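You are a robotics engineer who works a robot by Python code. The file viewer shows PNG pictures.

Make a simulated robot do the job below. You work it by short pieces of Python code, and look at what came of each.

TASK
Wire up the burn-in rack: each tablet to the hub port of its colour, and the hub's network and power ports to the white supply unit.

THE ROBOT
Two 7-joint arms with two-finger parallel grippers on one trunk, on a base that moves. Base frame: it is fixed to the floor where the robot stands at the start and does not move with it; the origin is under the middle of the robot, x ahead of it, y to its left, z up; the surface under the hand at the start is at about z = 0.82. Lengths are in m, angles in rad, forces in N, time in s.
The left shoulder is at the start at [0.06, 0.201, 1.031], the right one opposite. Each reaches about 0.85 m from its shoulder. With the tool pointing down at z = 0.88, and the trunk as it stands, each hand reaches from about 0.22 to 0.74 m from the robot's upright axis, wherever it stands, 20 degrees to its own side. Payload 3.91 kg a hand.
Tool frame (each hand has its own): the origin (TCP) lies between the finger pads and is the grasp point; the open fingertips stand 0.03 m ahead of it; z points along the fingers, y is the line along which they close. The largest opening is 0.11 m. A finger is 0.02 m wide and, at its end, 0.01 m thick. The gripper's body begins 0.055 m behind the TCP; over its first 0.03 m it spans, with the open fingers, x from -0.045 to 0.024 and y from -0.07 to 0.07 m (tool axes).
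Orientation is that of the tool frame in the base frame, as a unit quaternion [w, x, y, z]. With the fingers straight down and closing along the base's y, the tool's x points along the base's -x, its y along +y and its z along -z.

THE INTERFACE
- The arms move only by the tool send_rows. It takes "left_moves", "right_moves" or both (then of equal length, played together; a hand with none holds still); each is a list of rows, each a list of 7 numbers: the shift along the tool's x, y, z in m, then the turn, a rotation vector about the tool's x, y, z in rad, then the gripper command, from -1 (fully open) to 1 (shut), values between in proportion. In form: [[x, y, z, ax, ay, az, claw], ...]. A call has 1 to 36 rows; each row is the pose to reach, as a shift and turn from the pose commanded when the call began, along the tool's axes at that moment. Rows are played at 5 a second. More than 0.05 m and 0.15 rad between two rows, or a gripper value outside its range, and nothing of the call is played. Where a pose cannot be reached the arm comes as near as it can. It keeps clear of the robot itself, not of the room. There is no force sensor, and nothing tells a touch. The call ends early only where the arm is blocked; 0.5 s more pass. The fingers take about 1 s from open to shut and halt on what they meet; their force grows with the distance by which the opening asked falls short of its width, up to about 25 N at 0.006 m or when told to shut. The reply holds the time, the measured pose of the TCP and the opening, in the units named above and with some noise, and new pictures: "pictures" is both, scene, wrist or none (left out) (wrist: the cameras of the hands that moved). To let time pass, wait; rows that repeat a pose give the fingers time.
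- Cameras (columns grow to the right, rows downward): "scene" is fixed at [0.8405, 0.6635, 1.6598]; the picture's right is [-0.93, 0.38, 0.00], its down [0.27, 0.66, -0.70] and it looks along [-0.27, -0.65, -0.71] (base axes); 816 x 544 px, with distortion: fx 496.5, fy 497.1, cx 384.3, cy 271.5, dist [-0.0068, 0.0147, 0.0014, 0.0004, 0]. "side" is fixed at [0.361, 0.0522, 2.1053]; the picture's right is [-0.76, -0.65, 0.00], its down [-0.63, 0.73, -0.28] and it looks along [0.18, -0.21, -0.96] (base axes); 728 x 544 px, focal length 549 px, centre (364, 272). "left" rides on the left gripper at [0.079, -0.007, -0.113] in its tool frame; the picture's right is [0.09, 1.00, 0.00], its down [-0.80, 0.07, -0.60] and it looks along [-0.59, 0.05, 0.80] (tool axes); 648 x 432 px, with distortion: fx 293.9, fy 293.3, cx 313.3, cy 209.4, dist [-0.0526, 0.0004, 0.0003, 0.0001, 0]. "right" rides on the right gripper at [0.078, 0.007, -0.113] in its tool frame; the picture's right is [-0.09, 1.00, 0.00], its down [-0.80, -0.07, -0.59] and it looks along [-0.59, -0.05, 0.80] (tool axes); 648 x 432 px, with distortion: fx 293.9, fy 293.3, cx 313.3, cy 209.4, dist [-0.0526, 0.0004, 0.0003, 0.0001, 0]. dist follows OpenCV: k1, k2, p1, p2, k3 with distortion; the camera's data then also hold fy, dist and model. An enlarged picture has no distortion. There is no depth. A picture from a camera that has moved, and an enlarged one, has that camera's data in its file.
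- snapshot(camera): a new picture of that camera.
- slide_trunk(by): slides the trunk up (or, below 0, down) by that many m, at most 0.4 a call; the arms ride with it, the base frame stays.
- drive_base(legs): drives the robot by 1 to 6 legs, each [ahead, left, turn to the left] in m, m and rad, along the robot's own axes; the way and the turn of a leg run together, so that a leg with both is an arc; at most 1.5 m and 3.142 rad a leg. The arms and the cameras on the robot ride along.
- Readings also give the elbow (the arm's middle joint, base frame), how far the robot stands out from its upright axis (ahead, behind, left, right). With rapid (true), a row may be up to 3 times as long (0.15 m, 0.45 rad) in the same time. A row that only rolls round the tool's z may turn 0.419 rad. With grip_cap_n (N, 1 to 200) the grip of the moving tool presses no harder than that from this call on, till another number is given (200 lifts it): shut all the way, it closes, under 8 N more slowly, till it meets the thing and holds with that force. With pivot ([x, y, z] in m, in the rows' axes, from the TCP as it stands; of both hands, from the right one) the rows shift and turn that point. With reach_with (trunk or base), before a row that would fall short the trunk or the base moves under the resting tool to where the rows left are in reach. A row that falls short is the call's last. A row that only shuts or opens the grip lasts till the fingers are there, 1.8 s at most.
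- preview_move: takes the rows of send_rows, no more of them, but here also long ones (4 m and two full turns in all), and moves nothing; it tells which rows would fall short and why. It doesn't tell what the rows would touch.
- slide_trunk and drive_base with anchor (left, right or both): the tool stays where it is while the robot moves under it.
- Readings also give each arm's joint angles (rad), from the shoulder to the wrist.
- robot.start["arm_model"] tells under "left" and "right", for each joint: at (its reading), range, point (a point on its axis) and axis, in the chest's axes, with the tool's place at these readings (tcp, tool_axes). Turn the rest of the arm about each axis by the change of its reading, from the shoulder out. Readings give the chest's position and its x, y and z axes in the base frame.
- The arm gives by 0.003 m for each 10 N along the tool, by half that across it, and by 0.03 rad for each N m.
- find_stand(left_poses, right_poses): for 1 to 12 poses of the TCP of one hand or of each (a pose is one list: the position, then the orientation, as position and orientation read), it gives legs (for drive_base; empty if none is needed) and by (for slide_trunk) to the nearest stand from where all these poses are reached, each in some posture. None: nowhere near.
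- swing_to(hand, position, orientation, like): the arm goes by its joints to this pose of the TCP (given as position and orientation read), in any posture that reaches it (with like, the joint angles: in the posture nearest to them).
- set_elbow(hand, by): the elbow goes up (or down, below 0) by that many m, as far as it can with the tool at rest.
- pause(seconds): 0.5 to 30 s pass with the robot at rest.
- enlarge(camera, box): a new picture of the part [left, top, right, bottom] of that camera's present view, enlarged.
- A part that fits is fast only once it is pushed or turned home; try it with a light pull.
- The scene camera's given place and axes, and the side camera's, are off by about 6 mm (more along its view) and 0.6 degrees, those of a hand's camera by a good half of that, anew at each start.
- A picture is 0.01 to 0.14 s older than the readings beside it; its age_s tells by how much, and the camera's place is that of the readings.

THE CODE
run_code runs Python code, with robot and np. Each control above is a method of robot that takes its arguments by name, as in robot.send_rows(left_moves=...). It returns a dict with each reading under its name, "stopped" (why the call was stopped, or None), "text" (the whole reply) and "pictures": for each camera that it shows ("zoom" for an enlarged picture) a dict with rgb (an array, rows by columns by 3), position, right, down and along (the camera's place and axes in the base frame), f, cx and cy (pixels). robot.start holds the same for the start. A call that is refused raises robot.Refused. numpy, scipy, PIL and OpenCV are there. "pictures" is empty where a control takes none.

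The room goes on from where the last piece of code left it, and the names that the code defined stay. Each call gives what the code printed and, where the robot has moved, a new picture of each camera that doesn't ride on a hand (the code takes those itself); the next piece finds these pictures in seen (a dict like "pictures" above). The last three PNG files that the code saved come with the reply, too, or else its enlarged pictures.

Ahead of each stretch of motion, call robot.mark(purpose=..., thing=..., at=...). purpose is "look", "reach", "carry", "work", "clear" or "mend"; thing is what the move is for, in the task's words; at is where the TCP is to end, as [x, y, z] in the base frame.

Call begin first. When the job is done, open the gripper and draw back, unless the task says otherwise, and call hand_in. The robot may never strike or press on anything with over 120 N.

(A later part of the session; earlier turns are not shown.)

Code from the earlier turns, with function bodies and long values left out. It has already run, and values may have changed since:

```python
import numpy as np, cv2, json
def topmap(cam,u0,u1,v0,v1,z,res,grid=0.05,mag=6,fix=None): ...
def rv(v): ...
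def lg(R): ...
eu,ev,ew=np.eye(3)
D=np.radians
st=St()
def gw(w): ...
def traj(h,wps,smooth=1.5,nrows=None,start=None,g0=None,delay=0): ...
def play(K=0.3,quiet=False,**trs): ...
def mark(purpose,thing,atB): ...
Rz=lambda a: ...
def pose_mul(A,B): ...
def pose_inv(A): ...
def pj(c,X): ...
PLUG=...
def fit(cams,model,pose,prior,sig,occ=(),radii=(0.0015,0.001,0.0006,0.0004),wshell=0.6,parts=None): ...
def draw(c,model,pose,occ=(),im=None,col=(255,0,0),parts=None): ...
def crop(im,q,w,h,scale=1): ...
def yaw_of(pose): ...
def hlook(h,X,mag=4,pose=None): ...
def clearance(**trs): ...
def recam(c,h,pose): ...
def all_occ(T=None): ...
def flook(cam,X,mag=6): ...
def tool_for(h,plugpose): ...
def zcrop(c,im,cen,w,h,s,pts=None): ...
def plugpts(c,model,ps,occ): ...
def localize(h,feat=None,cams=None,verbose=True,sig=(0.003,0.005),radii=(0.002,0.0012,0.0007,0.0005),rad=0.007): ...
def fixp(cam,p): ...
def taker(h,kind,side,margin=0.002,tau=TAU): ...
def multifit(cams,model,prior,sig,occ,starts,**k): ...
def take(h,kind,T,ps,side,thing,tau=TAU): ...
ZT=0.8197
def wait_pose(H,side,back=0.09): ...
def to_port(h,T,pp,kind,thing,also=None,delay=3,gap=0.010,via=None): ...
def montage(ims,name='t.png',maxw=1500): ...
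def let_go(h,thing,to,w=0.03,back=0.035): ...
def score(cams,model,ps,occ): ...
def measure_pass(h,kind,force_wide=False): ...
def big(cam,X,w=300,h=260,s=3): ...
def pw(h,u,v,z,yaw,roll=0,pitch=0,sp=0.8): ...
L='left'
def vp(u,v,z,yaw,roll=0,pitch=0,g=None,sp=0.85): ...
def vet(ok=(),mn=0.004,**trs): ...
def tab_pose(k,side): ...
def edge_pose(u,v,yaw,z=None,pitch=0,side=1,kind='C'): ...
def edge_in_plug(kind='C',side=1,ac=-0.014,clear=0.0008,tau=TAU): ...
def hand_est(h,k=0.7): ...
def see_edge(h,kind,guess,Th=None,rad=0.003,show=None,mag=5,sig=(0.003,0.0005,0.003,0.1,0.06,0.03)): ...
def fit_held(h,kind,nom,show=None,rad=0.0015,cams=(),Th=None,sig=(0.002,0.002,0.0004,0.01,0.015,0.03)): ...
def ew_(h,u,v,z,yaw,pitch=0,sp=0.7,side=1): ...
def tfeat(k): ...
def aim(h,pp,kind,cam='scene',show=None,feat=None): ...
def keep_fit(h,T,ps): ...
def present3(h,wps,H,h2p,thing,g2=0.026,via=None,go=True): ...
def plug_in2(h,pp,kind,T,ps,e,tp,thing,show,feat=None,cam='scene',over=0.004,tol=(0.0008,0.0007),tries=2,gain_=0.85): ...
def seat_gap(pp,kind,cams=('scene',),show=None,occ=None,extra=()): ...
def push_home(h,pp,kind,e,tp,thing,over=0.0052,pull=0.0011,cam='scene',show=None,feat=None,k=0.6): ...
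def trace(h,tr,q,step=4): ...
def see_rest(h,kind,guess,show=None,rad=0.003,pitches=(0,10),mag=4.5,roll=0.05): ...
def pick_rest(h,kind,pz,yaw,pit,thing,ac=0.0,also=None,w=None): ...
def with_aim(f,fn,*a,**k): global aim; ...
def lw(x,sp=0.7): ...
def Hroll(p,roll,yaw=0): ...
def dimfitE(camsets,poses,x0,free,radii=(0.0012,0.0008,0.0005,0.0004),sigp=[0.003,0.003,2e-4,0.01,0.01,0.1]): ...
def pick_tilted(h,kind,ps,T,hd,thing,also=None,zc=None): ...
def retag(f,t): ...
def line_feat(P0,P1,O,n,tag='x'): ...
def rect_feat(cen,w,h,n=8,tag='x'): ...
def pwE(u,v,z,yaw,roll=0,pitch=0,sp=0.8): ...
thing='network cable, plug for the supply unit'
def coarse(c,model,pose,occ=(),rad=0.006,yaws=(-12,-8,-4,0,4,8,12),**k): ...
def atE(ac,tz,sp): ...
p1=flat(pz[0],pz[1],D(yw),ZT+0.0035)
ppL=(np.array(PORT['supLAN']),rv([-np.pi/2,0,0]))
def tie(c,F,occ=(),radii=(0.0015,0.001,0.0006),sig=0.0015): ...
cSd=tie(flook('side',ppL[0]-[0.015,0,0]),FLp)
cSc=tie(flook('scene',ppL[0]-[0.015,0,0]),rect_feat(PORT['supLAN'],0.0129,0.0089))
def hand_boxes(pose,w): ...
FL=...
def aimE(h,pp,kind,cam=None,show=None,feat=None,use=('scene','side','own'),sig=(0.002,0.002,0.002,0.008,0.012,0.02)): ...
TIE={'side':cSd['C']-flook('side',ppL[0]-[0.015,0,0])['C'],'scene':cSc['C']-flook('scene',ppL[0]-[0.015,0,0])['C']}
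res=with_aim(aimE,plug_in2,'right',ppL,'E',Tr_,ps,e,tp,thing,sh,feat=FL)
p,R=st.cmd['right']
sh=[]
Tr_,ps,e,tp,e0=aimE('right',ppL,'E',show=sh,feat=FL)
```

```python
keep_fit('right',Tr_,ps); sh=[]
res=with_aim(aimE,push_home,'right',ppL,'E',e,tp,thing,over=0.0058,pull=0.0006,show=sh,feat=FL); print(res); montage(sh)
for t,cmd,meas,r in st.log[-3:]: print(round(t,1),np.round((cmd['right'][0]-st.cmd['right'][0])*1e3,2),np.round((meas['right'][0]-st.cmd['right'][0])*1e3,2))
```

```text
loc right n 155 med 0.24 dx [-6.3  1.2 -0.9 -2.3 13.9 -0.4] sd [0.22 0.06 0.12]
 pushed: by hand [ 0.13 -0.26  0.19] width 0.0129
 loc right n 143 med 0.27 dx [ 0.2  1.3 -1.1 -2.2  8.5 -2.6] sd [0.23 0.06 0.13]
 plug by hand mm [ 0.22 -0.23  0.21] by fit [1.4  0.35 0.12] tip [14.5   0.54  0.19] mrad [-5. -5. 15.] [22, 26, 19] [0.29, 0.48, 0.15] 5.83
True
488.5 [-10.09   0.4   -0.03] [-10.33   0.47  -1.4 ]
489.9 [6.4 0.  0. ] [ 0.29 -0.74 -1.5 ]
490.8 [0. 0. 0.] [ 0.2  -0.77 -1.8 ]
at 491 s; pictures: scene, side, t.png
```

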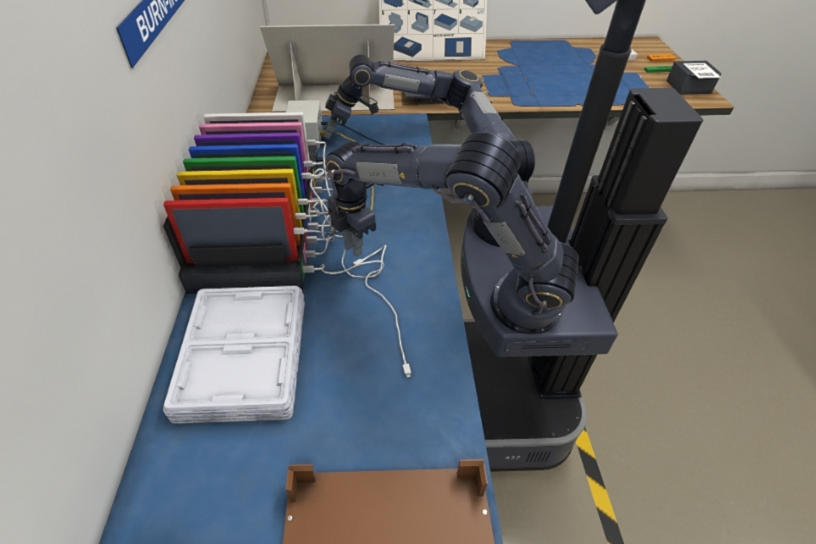

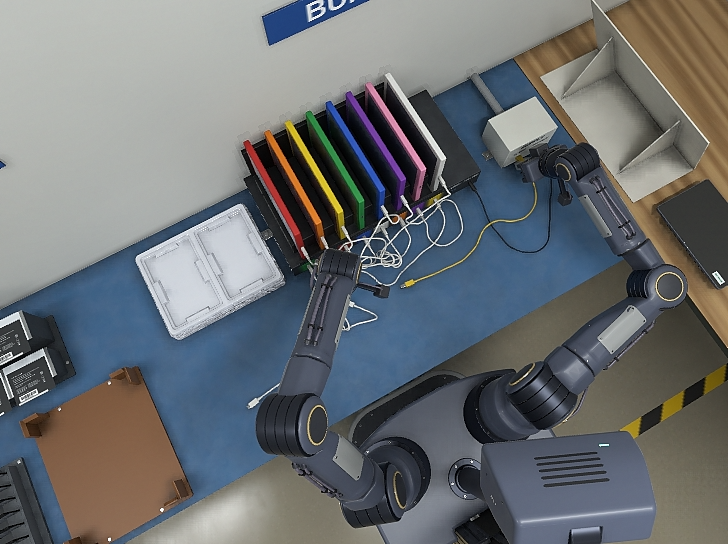

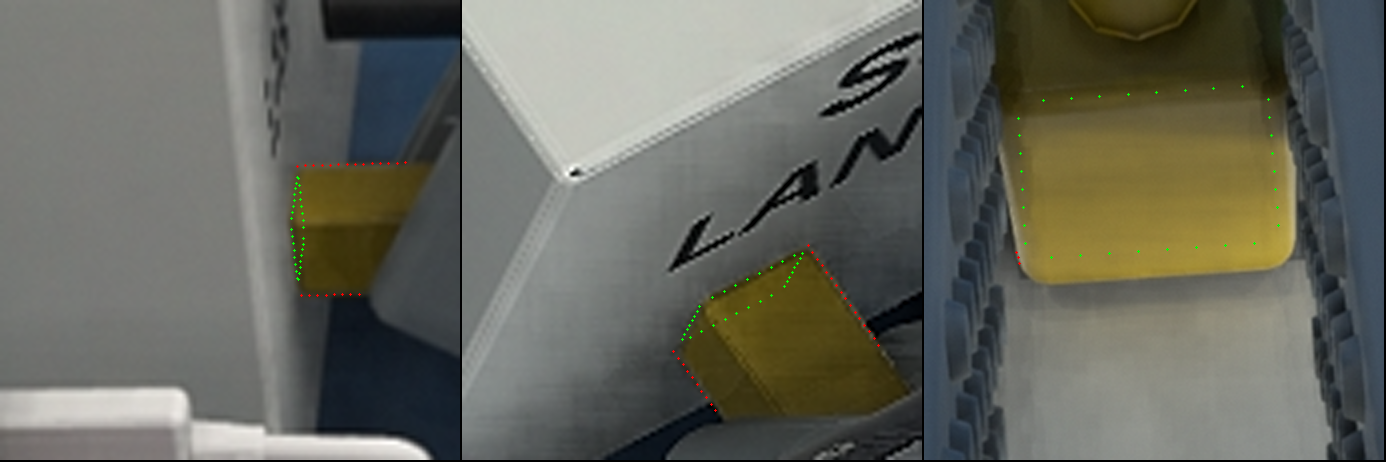

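```python
sh=[]; pz,yw,pit=see_rest('left','C',p1,show=sh,roll=0.15)
sh.append(hlook('left',p1[0],2)['rgb']); sh.append(topmap('scene',0.48,0.72,-0.06,0.2,ZT+0.0035,0.00055,fix=fixp)); montage(sh,maxw=1700)
H=Hroll([0.585,-0.035,0.97],-55); wp_=wait_pose(H,1,0.085)
p,R=st.cmd['right']; wr=[vp(0.61,-0.38,0.97,0,8,-28),(wp_[0],wp_[1],gw(0.026),0.85)]
tr0=traj('right',[(p-R[:,2]*0.04,R,None,0.8)]+wr,g0=gw(0.03)); print(vet(right=tr0)); trace('right',tr0,st.q['right'],4)
```

```text
rests at [0.6065 0.0751 0.8232] yaw 39.0 pitch 4.3 roll -1.4 [143] [0.3] 1.68
  {'right': (16, 0.0, 0.34, 0.12, array([ 1.26,  0.67,  2.22,  2.09, -0.92,  1.08,  1.3 ]))} {'r:table': (0.0276, 0), 'r:supply': (0.0077, 0)} {'right': {}} every row is in reach
True
   0 [ 1.33  1.1   1.73  1.42 -1.52  1.3   0.09] [ 0.28 -0.51  0.98] 0.0
   4 [ 1.45  0.95  1.95  1.59 -1.29  1.46  0.22] [ 0.24 -0.5   1.02] 0.0
   8 [ 1.46  0.88  2.13  1.82 -1.08  1.46  0.59] [ 0.24 -0.5   1.05] 0.0
   12 [ 1.36  0.78  2.22  2.02 -0.95  1.25  1.04] [ 0.26 -0.48  1.08] 0.0
   15 [ 1.26  0.67  2.22  2.09 -0.92  1.08  1.3 ] [ 0.27 -0.46  1.11] 0.0
at 491 s; pictures: scene, side, t.png
```

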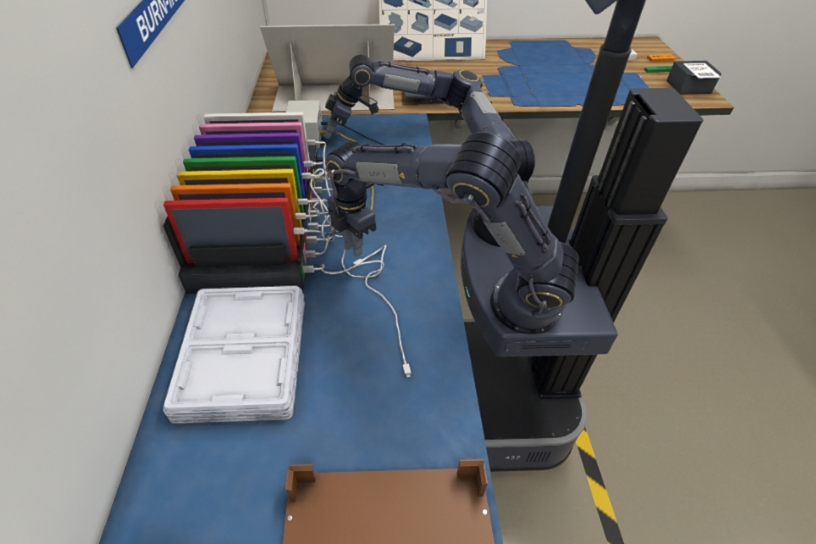

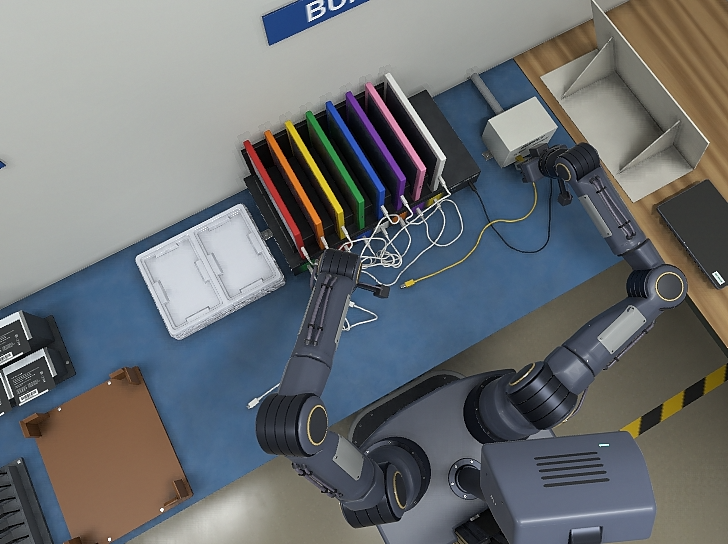

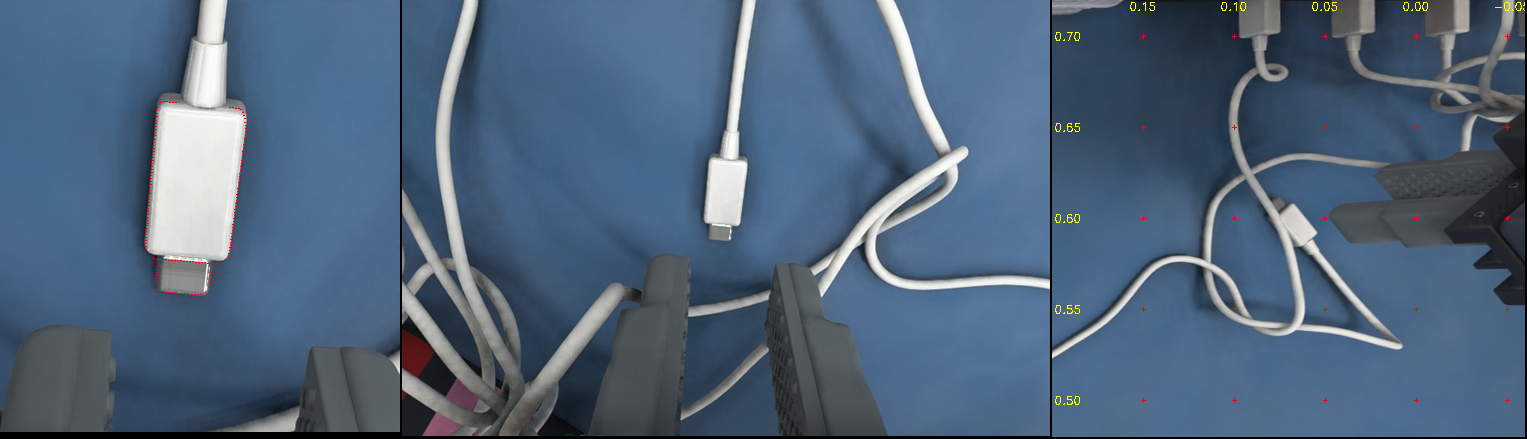

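```python
m=PLUG['C']; Th=hand_est('left'); occ=all_occ({**st.cmd,'left':Th}); cH=recam(hlook('left',pz-[0.005,0.004,0],6),'left',Th); cH['step']=3; cS=flook('scene',pz); cS['step']=1.5
out=[]
for pt in (0,6,12,18):
    g=(pz+[0,0,0.0003*pt/6],Rz(yw)@rv([0,D(pt),0])); ps_,info=fit([cH],m,g,g,[0.003,0.003,0.0005,0.1,0.1,0.1],occ,wshell=1.0)
    g2=(ps_[0]+[-0.0015,-0.002,0],ps_[1]); ps2,info2=fit([cS],m,g2,g2,[0.003,0.003,0.0003,0.1,0.1,0.01],occ,wshell=1.0)
    print(pt,round(score([cH],m,ps_,occ),2),info['med'],np.round(ps_[0],4),'pitch %.1f roll %.1f yaw %.1f'%(-np.degrees(np.arcsin(ps_[1][2,0])),np.degrees(np.arctan2(ps_[1][2,1],ps_[1][2,2])),yaw_of(ps_)),'| scene',round(score([cS],m,ps2,occ),2),info2['med'],np.round(ps2[0],4),'pitch %.1f roll %.1f'%(-np.degrees(np.arcsin(ps2[1][2,0])),np.degrees(np.arctan2(ps2[1][2,1],ps2[1][2,2]))))
    out.append(crop(draw(cH,m,ps_,occ),[324,216],260,432))
montage(out+[big('scene',pz,140,140,3)])
```

```text
0 1.45 [0.23] [0.6067 0.0754 0.8224] pitch 3.5 roll -1.0 yaw 39.0 | scene 1.17 [0.32] [0.6046 0.0749 0.8227] pitch 0.5 roll -3.0
6 1.5 [0.24] [0.6061 0.0748 0.8242] pitch 3.4 roll 0.6 yaw 39.0 | scene 0.82 [0.56] [0.6056 0.072  0.8238] pitch 5.8 roll 2.5
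12 1.54 [0.22] [0.6058 0.0745 0.8251] pitch 3.7 roll 1.8 yaw 39.1 | scene 0.82 [0.56] [0.6056 0.073  0.8247] pitch 5.6 roll 3.3
18 1.26 [0.33] [0.6062 0.0748 0.8249] pitch 11.2 roll 2.4 yaw 39.5 | scene 0.85 [0.43] [0.6055 0.0738 0.8255] pitch 6.0 roll 3.8
at 491 s; pictures: t.png
```

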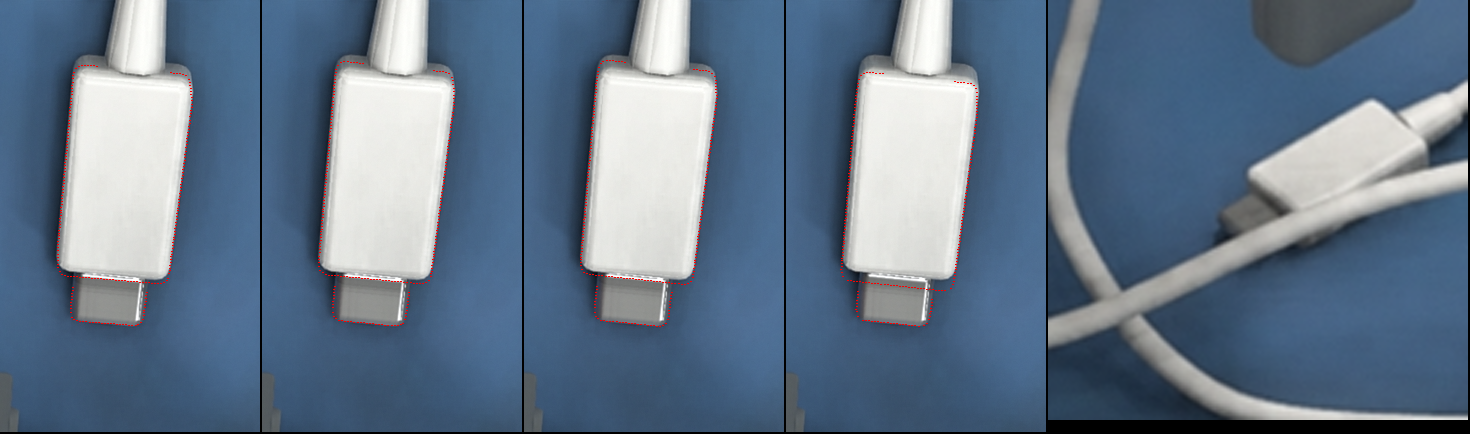

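```python
tr=let_go('right',thing,wr,w=0.03,back=0.04)
thing='USB cable for the pink tablet, tablet plug'
im=pick_rest('left','C',pz-0.0004*Rz(yw)[:,0],yw,0,thing,ac=0.0,also=tr); print(st.q,st.w)
sh=[im]; print(seat_gap(ppL,'E',cams=('scene','side'),show=sh)); montage(sh)
```

```text
tipz -2.8
  {'l:table': (0.0005, 4), 'r:table': (0.0276, 0), 'r:supply': (0.0077, 0)}
 before closing, in tool [ 0.7 -1.2 26.8] [146] [0.23] meas-cmd [-0.4  1.8  0.9]
 in tool [ 0.9527  0.     25.9822] mrad [ -3.   3. -20.] [99] [0.17] w 0.0113
{'left': array([-0.267,  0.642,  0.223,  1.66 , -0.517,  1.075,  1.44 ]), 'right': array([ 1.269,  0.654,  2.225,  2.087, -0.913,  1.073,  1.302])} {'left': 0.0113, 'right': 0.027}
(array([-0.12,  0.42,  0.04]), array([ 1., -1.,  7.]), [72, 94], [0.32, 0.24])
at 496 s; pictures: scene, side, t.png
```

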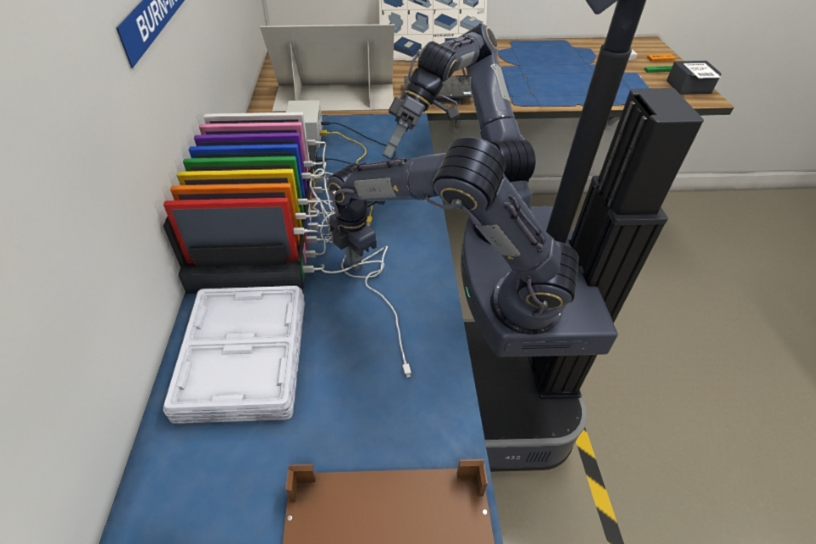

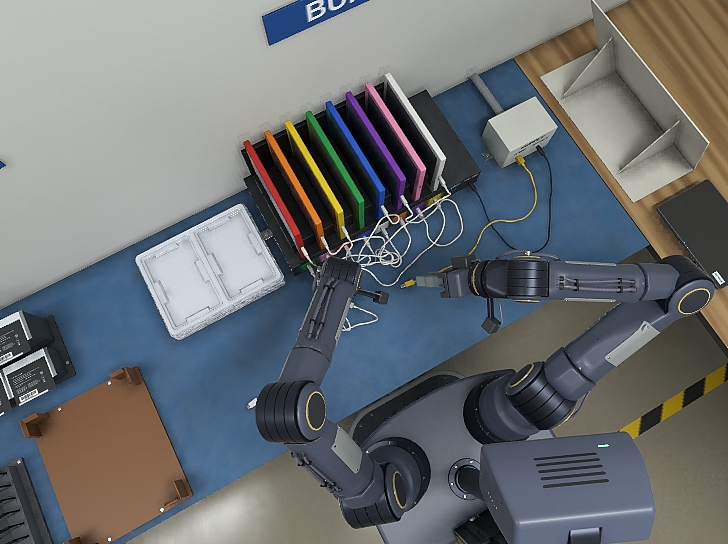

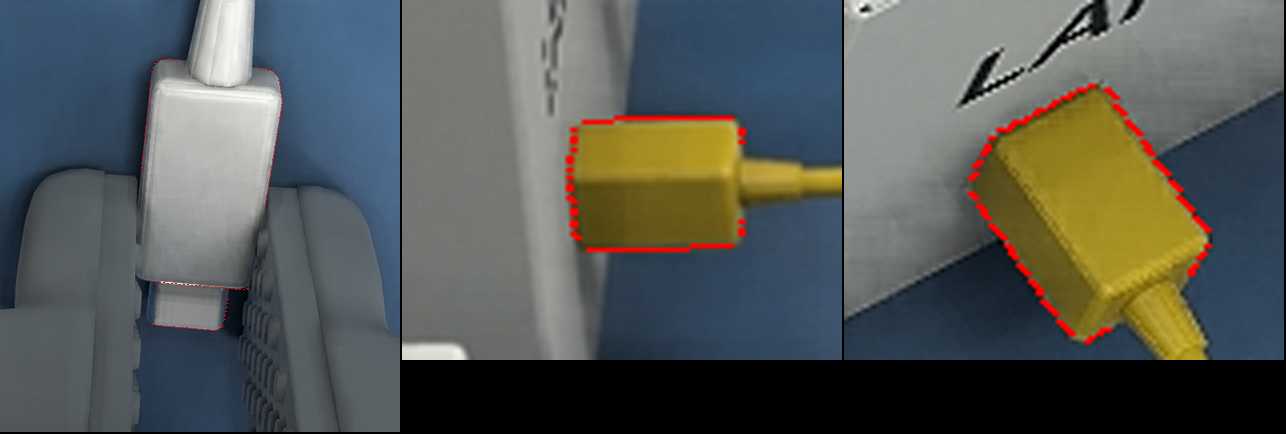

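```python
g=pose_mul(st.cmd['left'],st.held['left']); h2p=taker('left','C',1)
wps=[pw(L,g[0][0]-0.001,g[0][1]-0.002,0.845,39,sp=0.4),pw(L,0.59,0.035,0.905,22,-15)]
present3('left',wps,H,h2p,thing); print(st.q)
T,ps,ims=measure_pass('left','C'); print(st.passok); montage(ims)
```

```text
{'left': (15, 0.0, 0.89, 0.1, array([0.32, 0.56, 0.88, 1.74, 0.19, 0.76, 0.29])), 'right': (16, 0.0, 0.35, 0.07, array([ 1.14,  0.6 ,  1.98,  2.12, -0.99,  0.89,  1.33]))} {'hands': (0.0161, 15), 'l:table': (0.0059, 0)} {'left': {}, 'right': {}} every row is in reach
{'left': array([0.325, 0.552, 0.871, 1.745, 0.206, 0.768, 0.279]), 'right': array([ 1.148,  0.588,  1.986,  2.119, -0.983,  0.894,  1.33 ])}
 loc right n 313 med 0.24 dx [-0.3  0.  -0.1  1.6  4.4  2. ] sd [0.37 0.18 0.39]
 plug [ 0.5837 -0.0346  0.9694] shift in grip mm [-0.5 -0.2  0.3] mrad [  3.  16. -12.] hand offset [-0.6 -0.7 -0.9] {'n': [57, 70, 55], 'med': [0.15, 0.25, 0.14], 'score': np.float64(3.94), 's2': np.float64(1.95)}
True
at 500 s; pictures: scene, side, t.png
```

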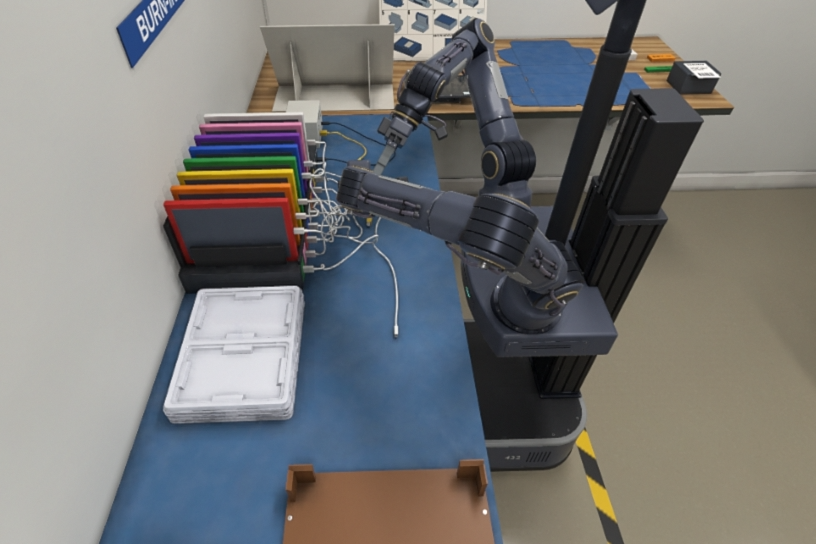

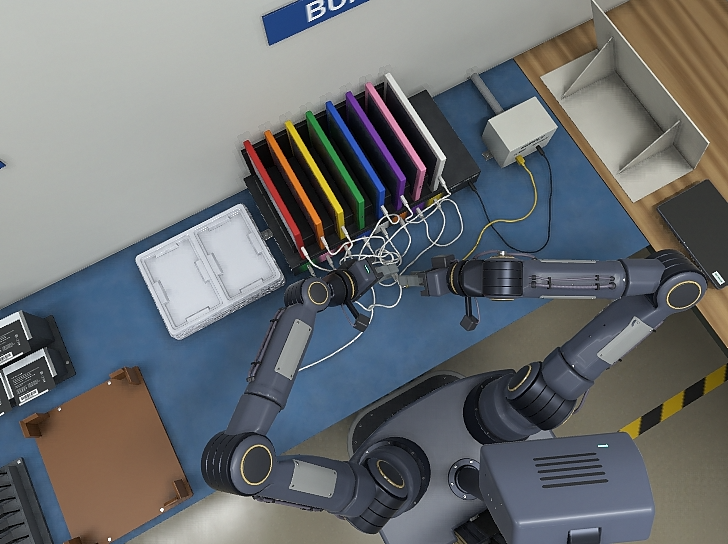

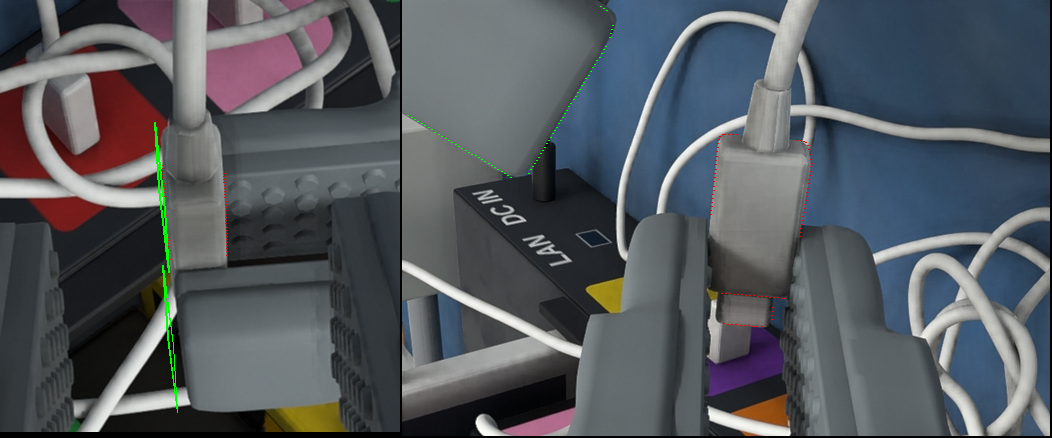

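```python
T,ims=take('left','C',T,ps,1,thing); montage(ims,'a.png')
montage([topmap('scene',0.44,0.74,-0.15,0.34,ZT+0.0035,0.0005,fix=fixp),topmap('side',0.44,0.74,-0.15,0.34,ZT+0.0035,0.0005,fix=fixp)],'b.png',maxw=2000)
```

```text
picker reaches back to -9.0 mm; taker at -19.0, 8.6
t=501.1 right at [ 0.5562 -0.0437  0.9859] err mm [2.2 0.9 1.2] mrad [0.5 4.  1.5] w 0.0270 q [ 1.01  0.52  1.77  2.13 -1.06  0.75  1.4 ]
  taker width 0.0058
 loc right n 311 med 0.24 dx [0.9 1.  0.5 4.5 2.3 6.3] sd [0.32 0.15 0.37]
  in taker [-15.5601   0.4728  30.2308] nominal [-16.4906   0.      30.9574] mrad [-3. 17. -4.] [27, 60] [0.58, 0.59] 3.32
at 503 s; pictures: scene, side, a.png, b.png
```

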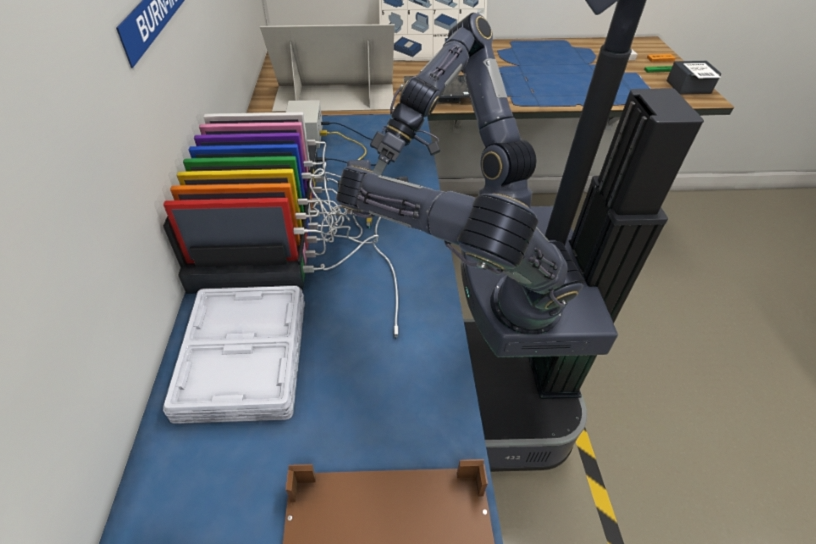

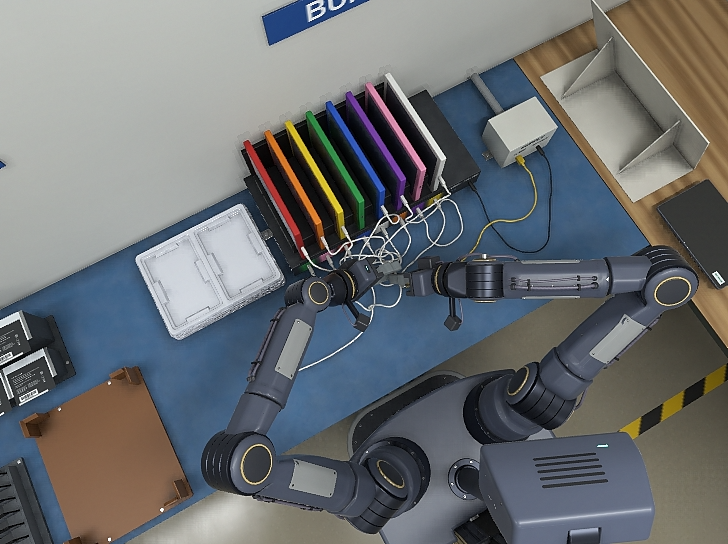

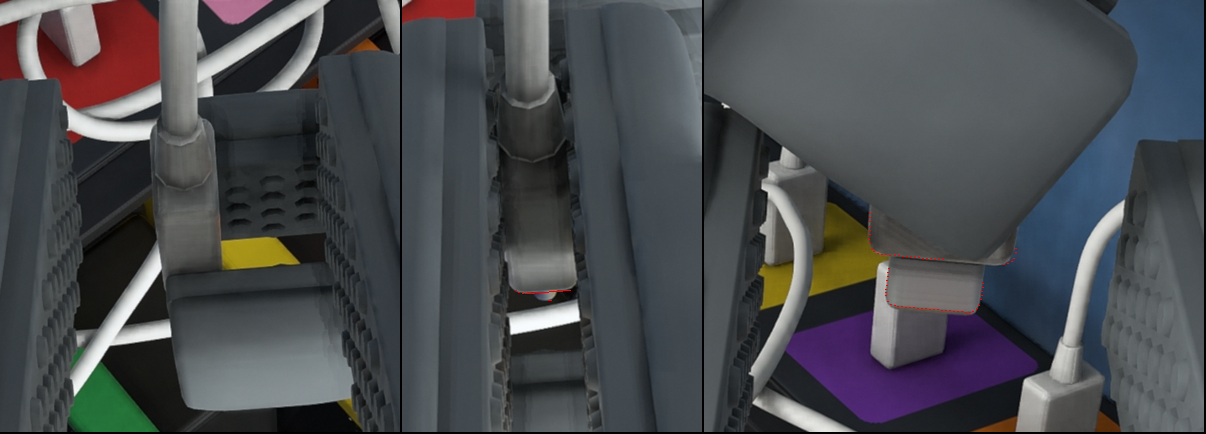

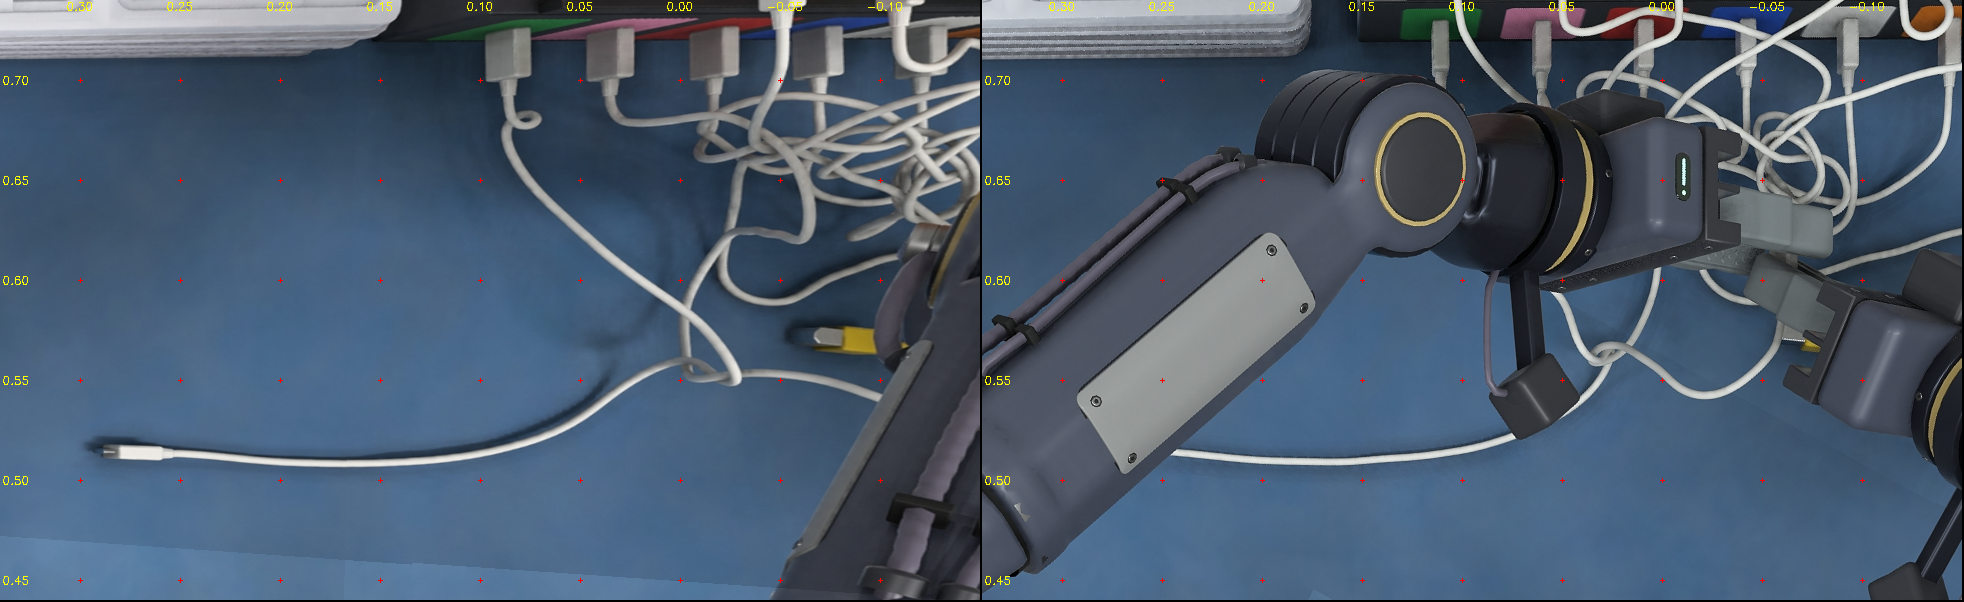

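```python
m=PLUG['C']; cS=flook('scene',[0.514,0.275,0.826]); cS['step']=1.5
g=edge_pose(0.514,0.286,88); print(g)
g=coarse(cS,m,g,rad=0.005); p6,info=fit([cS],m,g,g,[0.003,0.003,0.003,0.1,0.05,0.03],wshell=1.0); print(p6[0],yaw_of(p6),np.round(p6[1],2),info)
montage([crop(draw(cS,m,p6),pj(cS,p6[0]-p6[1][:,0]*0.008)[0],160,160,4)])
```

```text
(array([0.514 , 0.286 , 0.8258]), array([[ 0.0349,  0.    , -0.9994],
       [ 0.9994,  0.    ,  0.0349],
       [ 0.    , -1.    ,  0.    ]]))
[0.5144 0.2811 0.8222] 87.59235158473456 [[ 0.04  0.01 -1.  ]
 [ 0.98  0.21  0.04]
 [ 0.21 -0.98  0.  ]] {'n': [108], 'med': [0.38], 'sd': array([ 2.3 ,  1.93,  0.08, 14.29,  7.85, 29.73])}
at 503 s; pictures: t.png
```

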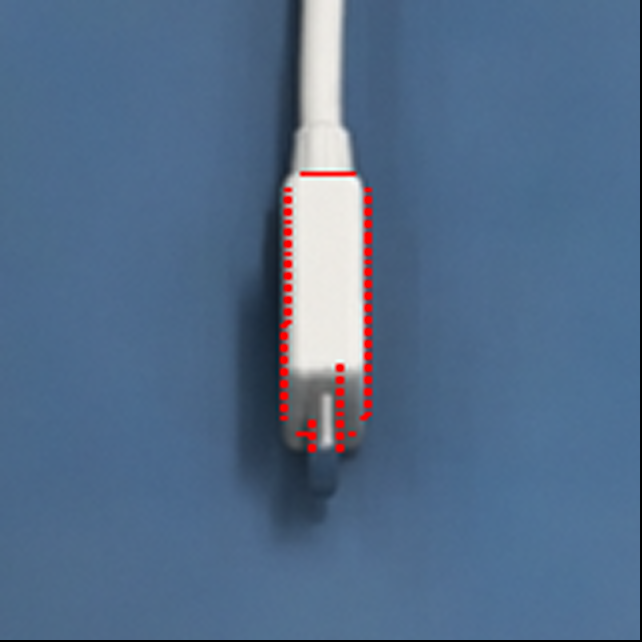

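```python
p6=edge_pose(0.5144,0.2855,87.6); he=edge_in_plug('C',1,-0.016); pk=pose_mul(p6,he); pg=(pk[0]+[0,-0.005,0.04],pk[1])
def ve(u,v,z,yaw,pitch=0,g=None,sp=0.8,roll=0):
    P_=edge_pose(u,v,yaw,z,pitch); P_=(P_[0],P_[1]@rv([D(roll),0,0])); w=pose_mul(P_,he); return (w[0],w[1],g,sp)
pL,RL=st.cmd['left']
for name,wl in (('a',[vp(0.575,0.08,0.985,15,-30,-8),ve(0.55,0.22,0.93,55,10,gw(0.022)),(pg[0],pg[1],None,0.7)]),):
    tl=traj('left',[(pL-RL[:,2]*0.04,RL,None,0.8)]+wl); print(name,vet(left=tl)); q_=trace('left',tl,st.q['left'],3)
    t2=traj('left',[(pk[0],pk[1],None,0.4),ve(0.515,0.28,0.85,86,sp=0.4),ve(0.56,0.21,0.90,50),ve(0.59,0.13,0.93,15),ve(0.63,0.0,0.965,0),ve(0.71,-0.037,0.965,0)],start=pg); trace('left',t2,q_,3)
```

```text
{'left': (23, 0.0, 0.56, 0.13, array([ 0.01,  0.33,  0.45,  2.05, -0.93,  1.4 ,  2.44]))} {'hands': (0.0058, 0)} {'left': {}} every row is in reach
a True
   0 [0.34 0.54 0.88 1.73 0.21 0.8  0.27] [0.37 0.38 1.18] 0.0
   3 [0.37 0.32 0.82 1.76 0.13 0.89 0.4 ] [0.31 0.37 1.22] 0.0
   6 [ 0.26  0.15  0.71  1.82 -0.13  0.93  0.7 ] [0.26 0.35 1.24] 0.0
   9 [ 0.17  0.11  0.66  1.88 -0.39  1.    1.1 ] [0.24 0.34 1.25] 0.0
   12 [ 0.1   0.13  0.63  1.91 -0.62  1.15  1.47] [0.25 0.34 1.25] 0.0
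   15 [ 0.04  0.19  0.59  1.93 -0.78  1.33  1.79] [0.27 0.34 1.24] 0.0
   18 [ 0.02  0.25  0.53  2.   -0.87  1.37  2.11] [0.29 0.34 1.24] 0.0
   21 [ 0.01  0.32  0.46  2.04 -0.93  1.4   2.41] [0.31 0.33 1.23] 0.0
   22 [ 0.01  0.33  0.45  2.05 -0.93  1.4   2.44] [0.32 0.33 1.23] 0.0
   0 [ 0.01  0.34  0.44  2.06 -0.94  1.39  2.45] [0.32 0.33 1.23] 0.0
   3 [ 0.02  0.38  0.43  2.09 -0.99  1.33  2.49] [0.33 0.33 1.23] 0.0
   6 [-0.02  0.33  0.5   2.08 -1.    1.35  2.29] [0.32 0.33 1.23] 0.0
   9 [-0.04  0.29  0.58  2.06 -1.02  1.3   2.04] [0.3  0.33 1.24] 0.0
   12 [-0.04  0.27  0.64  2.05 -1.03  1.22  1.78] [0.3  0.33 1.24] 0.0
   15 [-0.02  0.25  0.71  2.02 -1.01  1.11  1.5 ] [0.29 0.33 1.24] 0.0
   18 [-0.15  0.43  0.76  1.82 -1.05  1.19  1.38] [0.35 0.31 1.23] 0.0
   21 [-0.27  0.67  0.74  1.51 -1.12  1.27  1.24] [0.41 0.26 1.2 ] 0.0
   23 [-0.31  0.77  0.71  1.34 -1.16  1.29  1.17] [0.43 0.24 1.18] 0.0
at 503 s; pictures: scene, side
```

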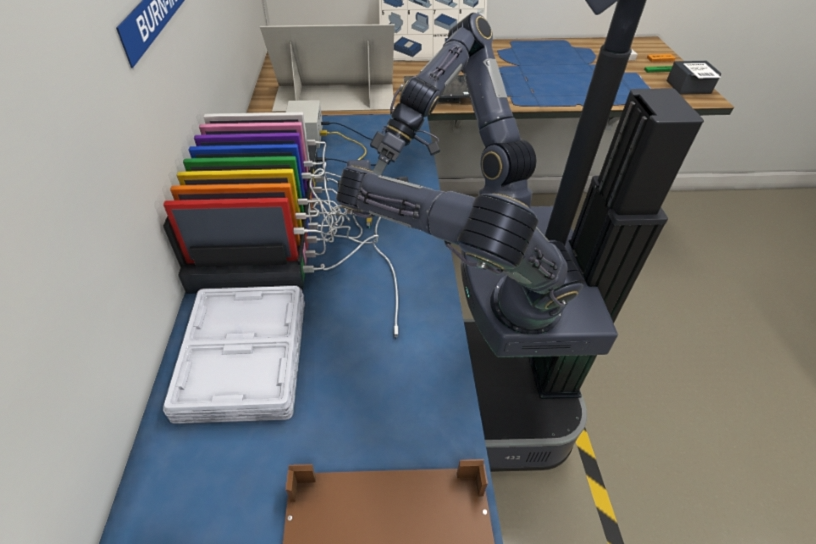

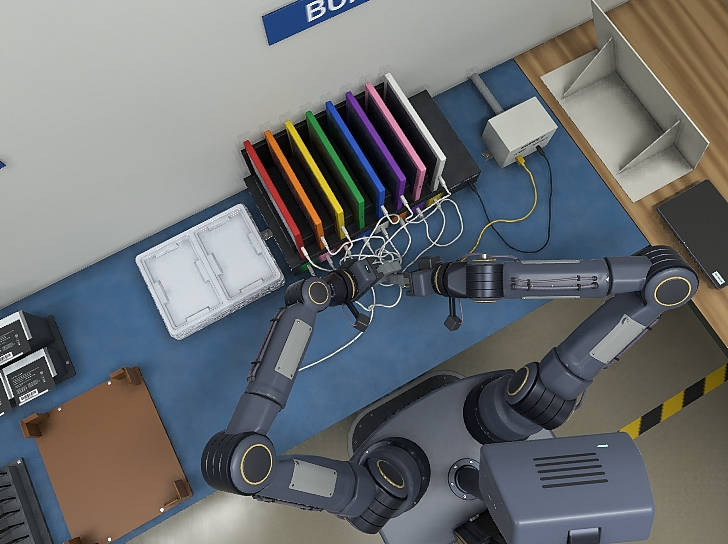

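```python
thing1=thing; thing='USB cable for the green tablet, tablet plug'
mark('reach',thing,pk[0]); play(K=0.15,left=tl)
sh=[]; p6b=see_edge('left','C',p6,show=sh); montage(sh)
```

```text
t=507.9 left at [0.5114 0.2523 0.8897] err mm [-1.7  2.3 -1.4] mrad [ 2.4 -0.  -0.2] w 0.0224 q [ 0.03  0.33  0.47  2.06 -0.94  1.4   2.45]
 seen [0.5162 0.2883 0.826 ] off by [ 2.9 -0.1 -1.7] mrad [ 3. -7.  1.] [111] [0.19] 1.89
at 508 s; pictures: scene, side, t.png
```

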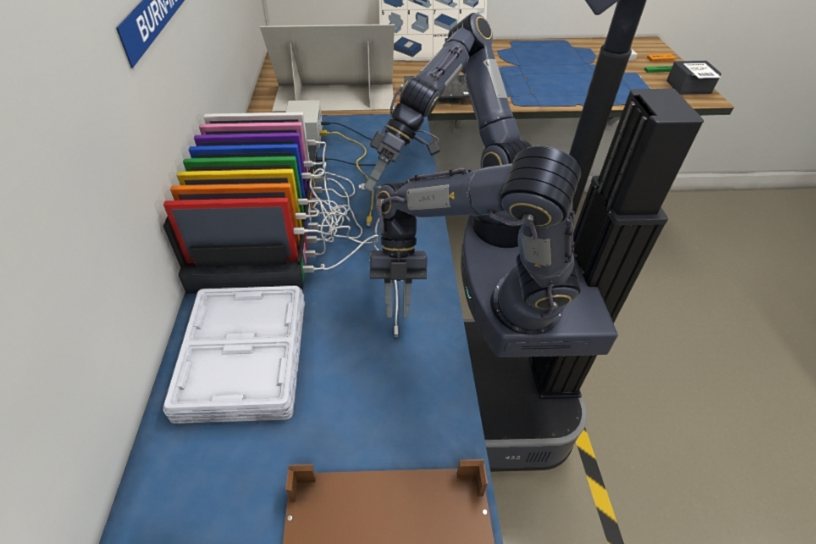

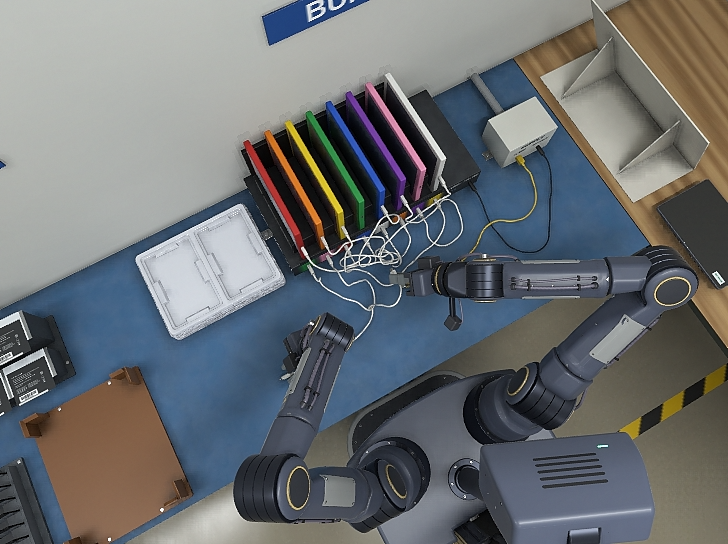

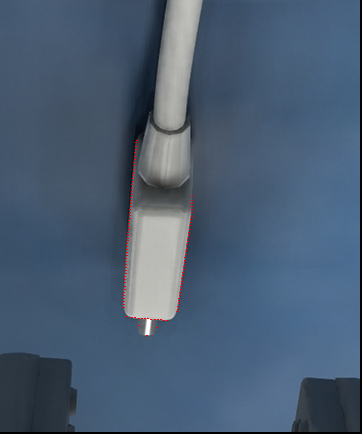

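```python
P6=edge_pose(p6b[0][0],p6b[0][1],yaw_of(p6b)); pk=pose_mul(P6,he); pk=(pk[0]+[0,0,0.0003],pk[1])
tl=traj('left',[(pk[0]+[0,-0.001,0.015],pk[1],None,0.6),(pk[0],pk[1],None,0.3)]); print(clearance(left=tl))
mark('reach',thing,pk[0]); play(K=0,left=tl)
sh=[]; p6c=see_edge('left','C',P6,show=sh,rad=0.002); rel=pose_mul(pose_inv(hand_est('left')),p6c); nom=pose_inv(he); print(np.round(rel[0]*1e3,1),np.round(nom[0]*1e3,1))
assert abs(rel[0][1])<0.003 and np.linalg.norm((rel[0]-nom[0])[[0,2]])<0.003
p,R=st.cmd['left']; play(K=0,quiet=True,left=[(p,R,1.0)])
_=fit_held('left','C',(np.array([rel[0][0],0,rel[0][2]]),nom[1]),show=sh); montage(sh)
```

```text
{'l:table': (0.0004, 3)}
t=509.0 left at [0.5139 0.2584 0.8503] err mm [-1.2  0.7 -1.1] mrad [ 3.7 -1.6 -5.8] w 0.0224 q [ 0.04  0.4   0.42  2.1  -1.02  1.31  2.52]
 seen [0.5155 0.2876 0.8254] off by [-0.7  0.4  0.7] mrad [ 9. -7.  6.] [118] [0.18] 1.83
[-12.8  -0.1  36.5] [-13.9   0.   37.1]
 in tool [-13.44  -0.16  36.44] mrad [-0.  1.  0.] [15] [0.39] 2.0 w 0.0061
at 510 s; pictures: scene, side, t.png
```

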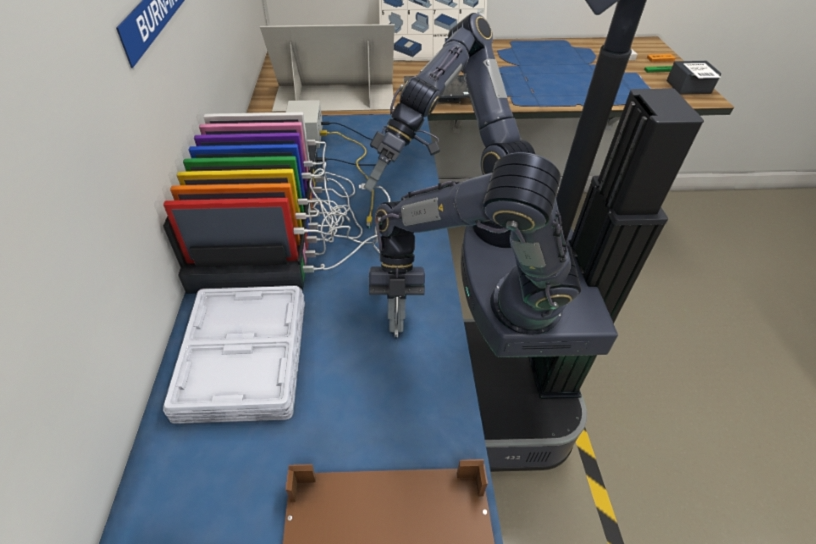

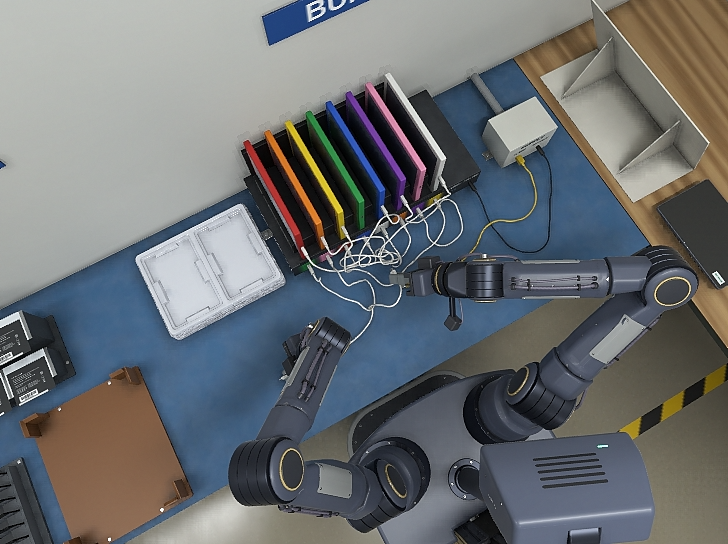

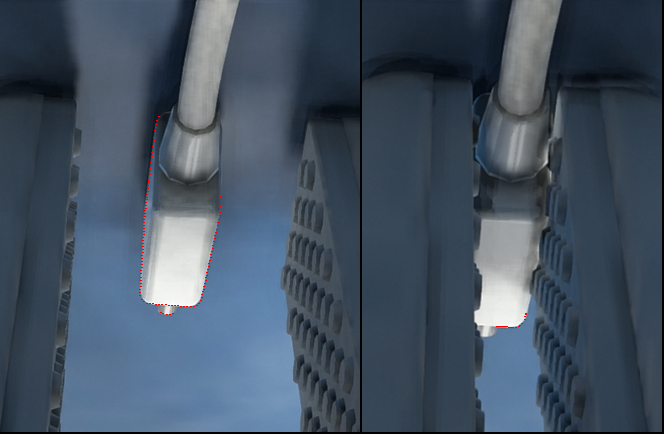

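```python
pp=tab_pose(6,1); F=tfeat(6); g=pose_mul(st.cmd['left'],st.held['left'])
tl=traj('left',[ew_(L,g[0][0],g[0][1]-0.008,0.848,86,sp=0.45),ew_(L,0.545,0.20,0.89,55,sp=0.85),ew_(L,0.575,0.125,0.935,15,sp=0.8)])
def rw(x,sp=0.7,R=None):
    t_=tool_for('right',(np.array(x,float),pp[1] if R is None else R)); return (t_[0],t_[1],None,sp)
to_port('right',T['right'],pp,'C',thing1,also=tl,delay=4,gap=0.012,via=[rw((0.625,-0.16,0.972),0.5)])
print(st.q)
sh=[]; Tr_,ps,e,tp,e0=aim('right',pp,'C',show=sh,feat=F); montage(sh,'a.png')
montage([topmap('side',0.48,0.76,-0.30,0.2,ZT+0.03,0.0004,fix=fixp)],'b.png',maxw=2000)
```

```text
{'right': (20, np.float64(0.52), np.float64(0.07)), 'left': (14, np.float64(0.5), np.float64(0.11))} {'r:tablets': (0.0173, 19), 'l:table': (0.0064, 0)}
{'left': array([-0.014,  0.215,  0.757,  2.039, -0.976,  1.115,  1.459]), 'right': array([ 0.754,  0.592,  1.381,  1.686, -1.23 ,  1.232,  0.808])}
 loc right n 154 med 0.24 dx [-0.3  1.  -1.3 -2.7  0.6 -1.6] sd [0.26 0.07 0.15]
 plug by hand mm [-20.54   0.74  -0.74] by fit [-20.5    0.74  -0.47] tip [-14.     0.68  -0.51] mrad [-7.  7. -9.] [29, 57] [0.18, 0.15] 3.78
at 515 s; pictures: scene, side, a.png, b.png
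```

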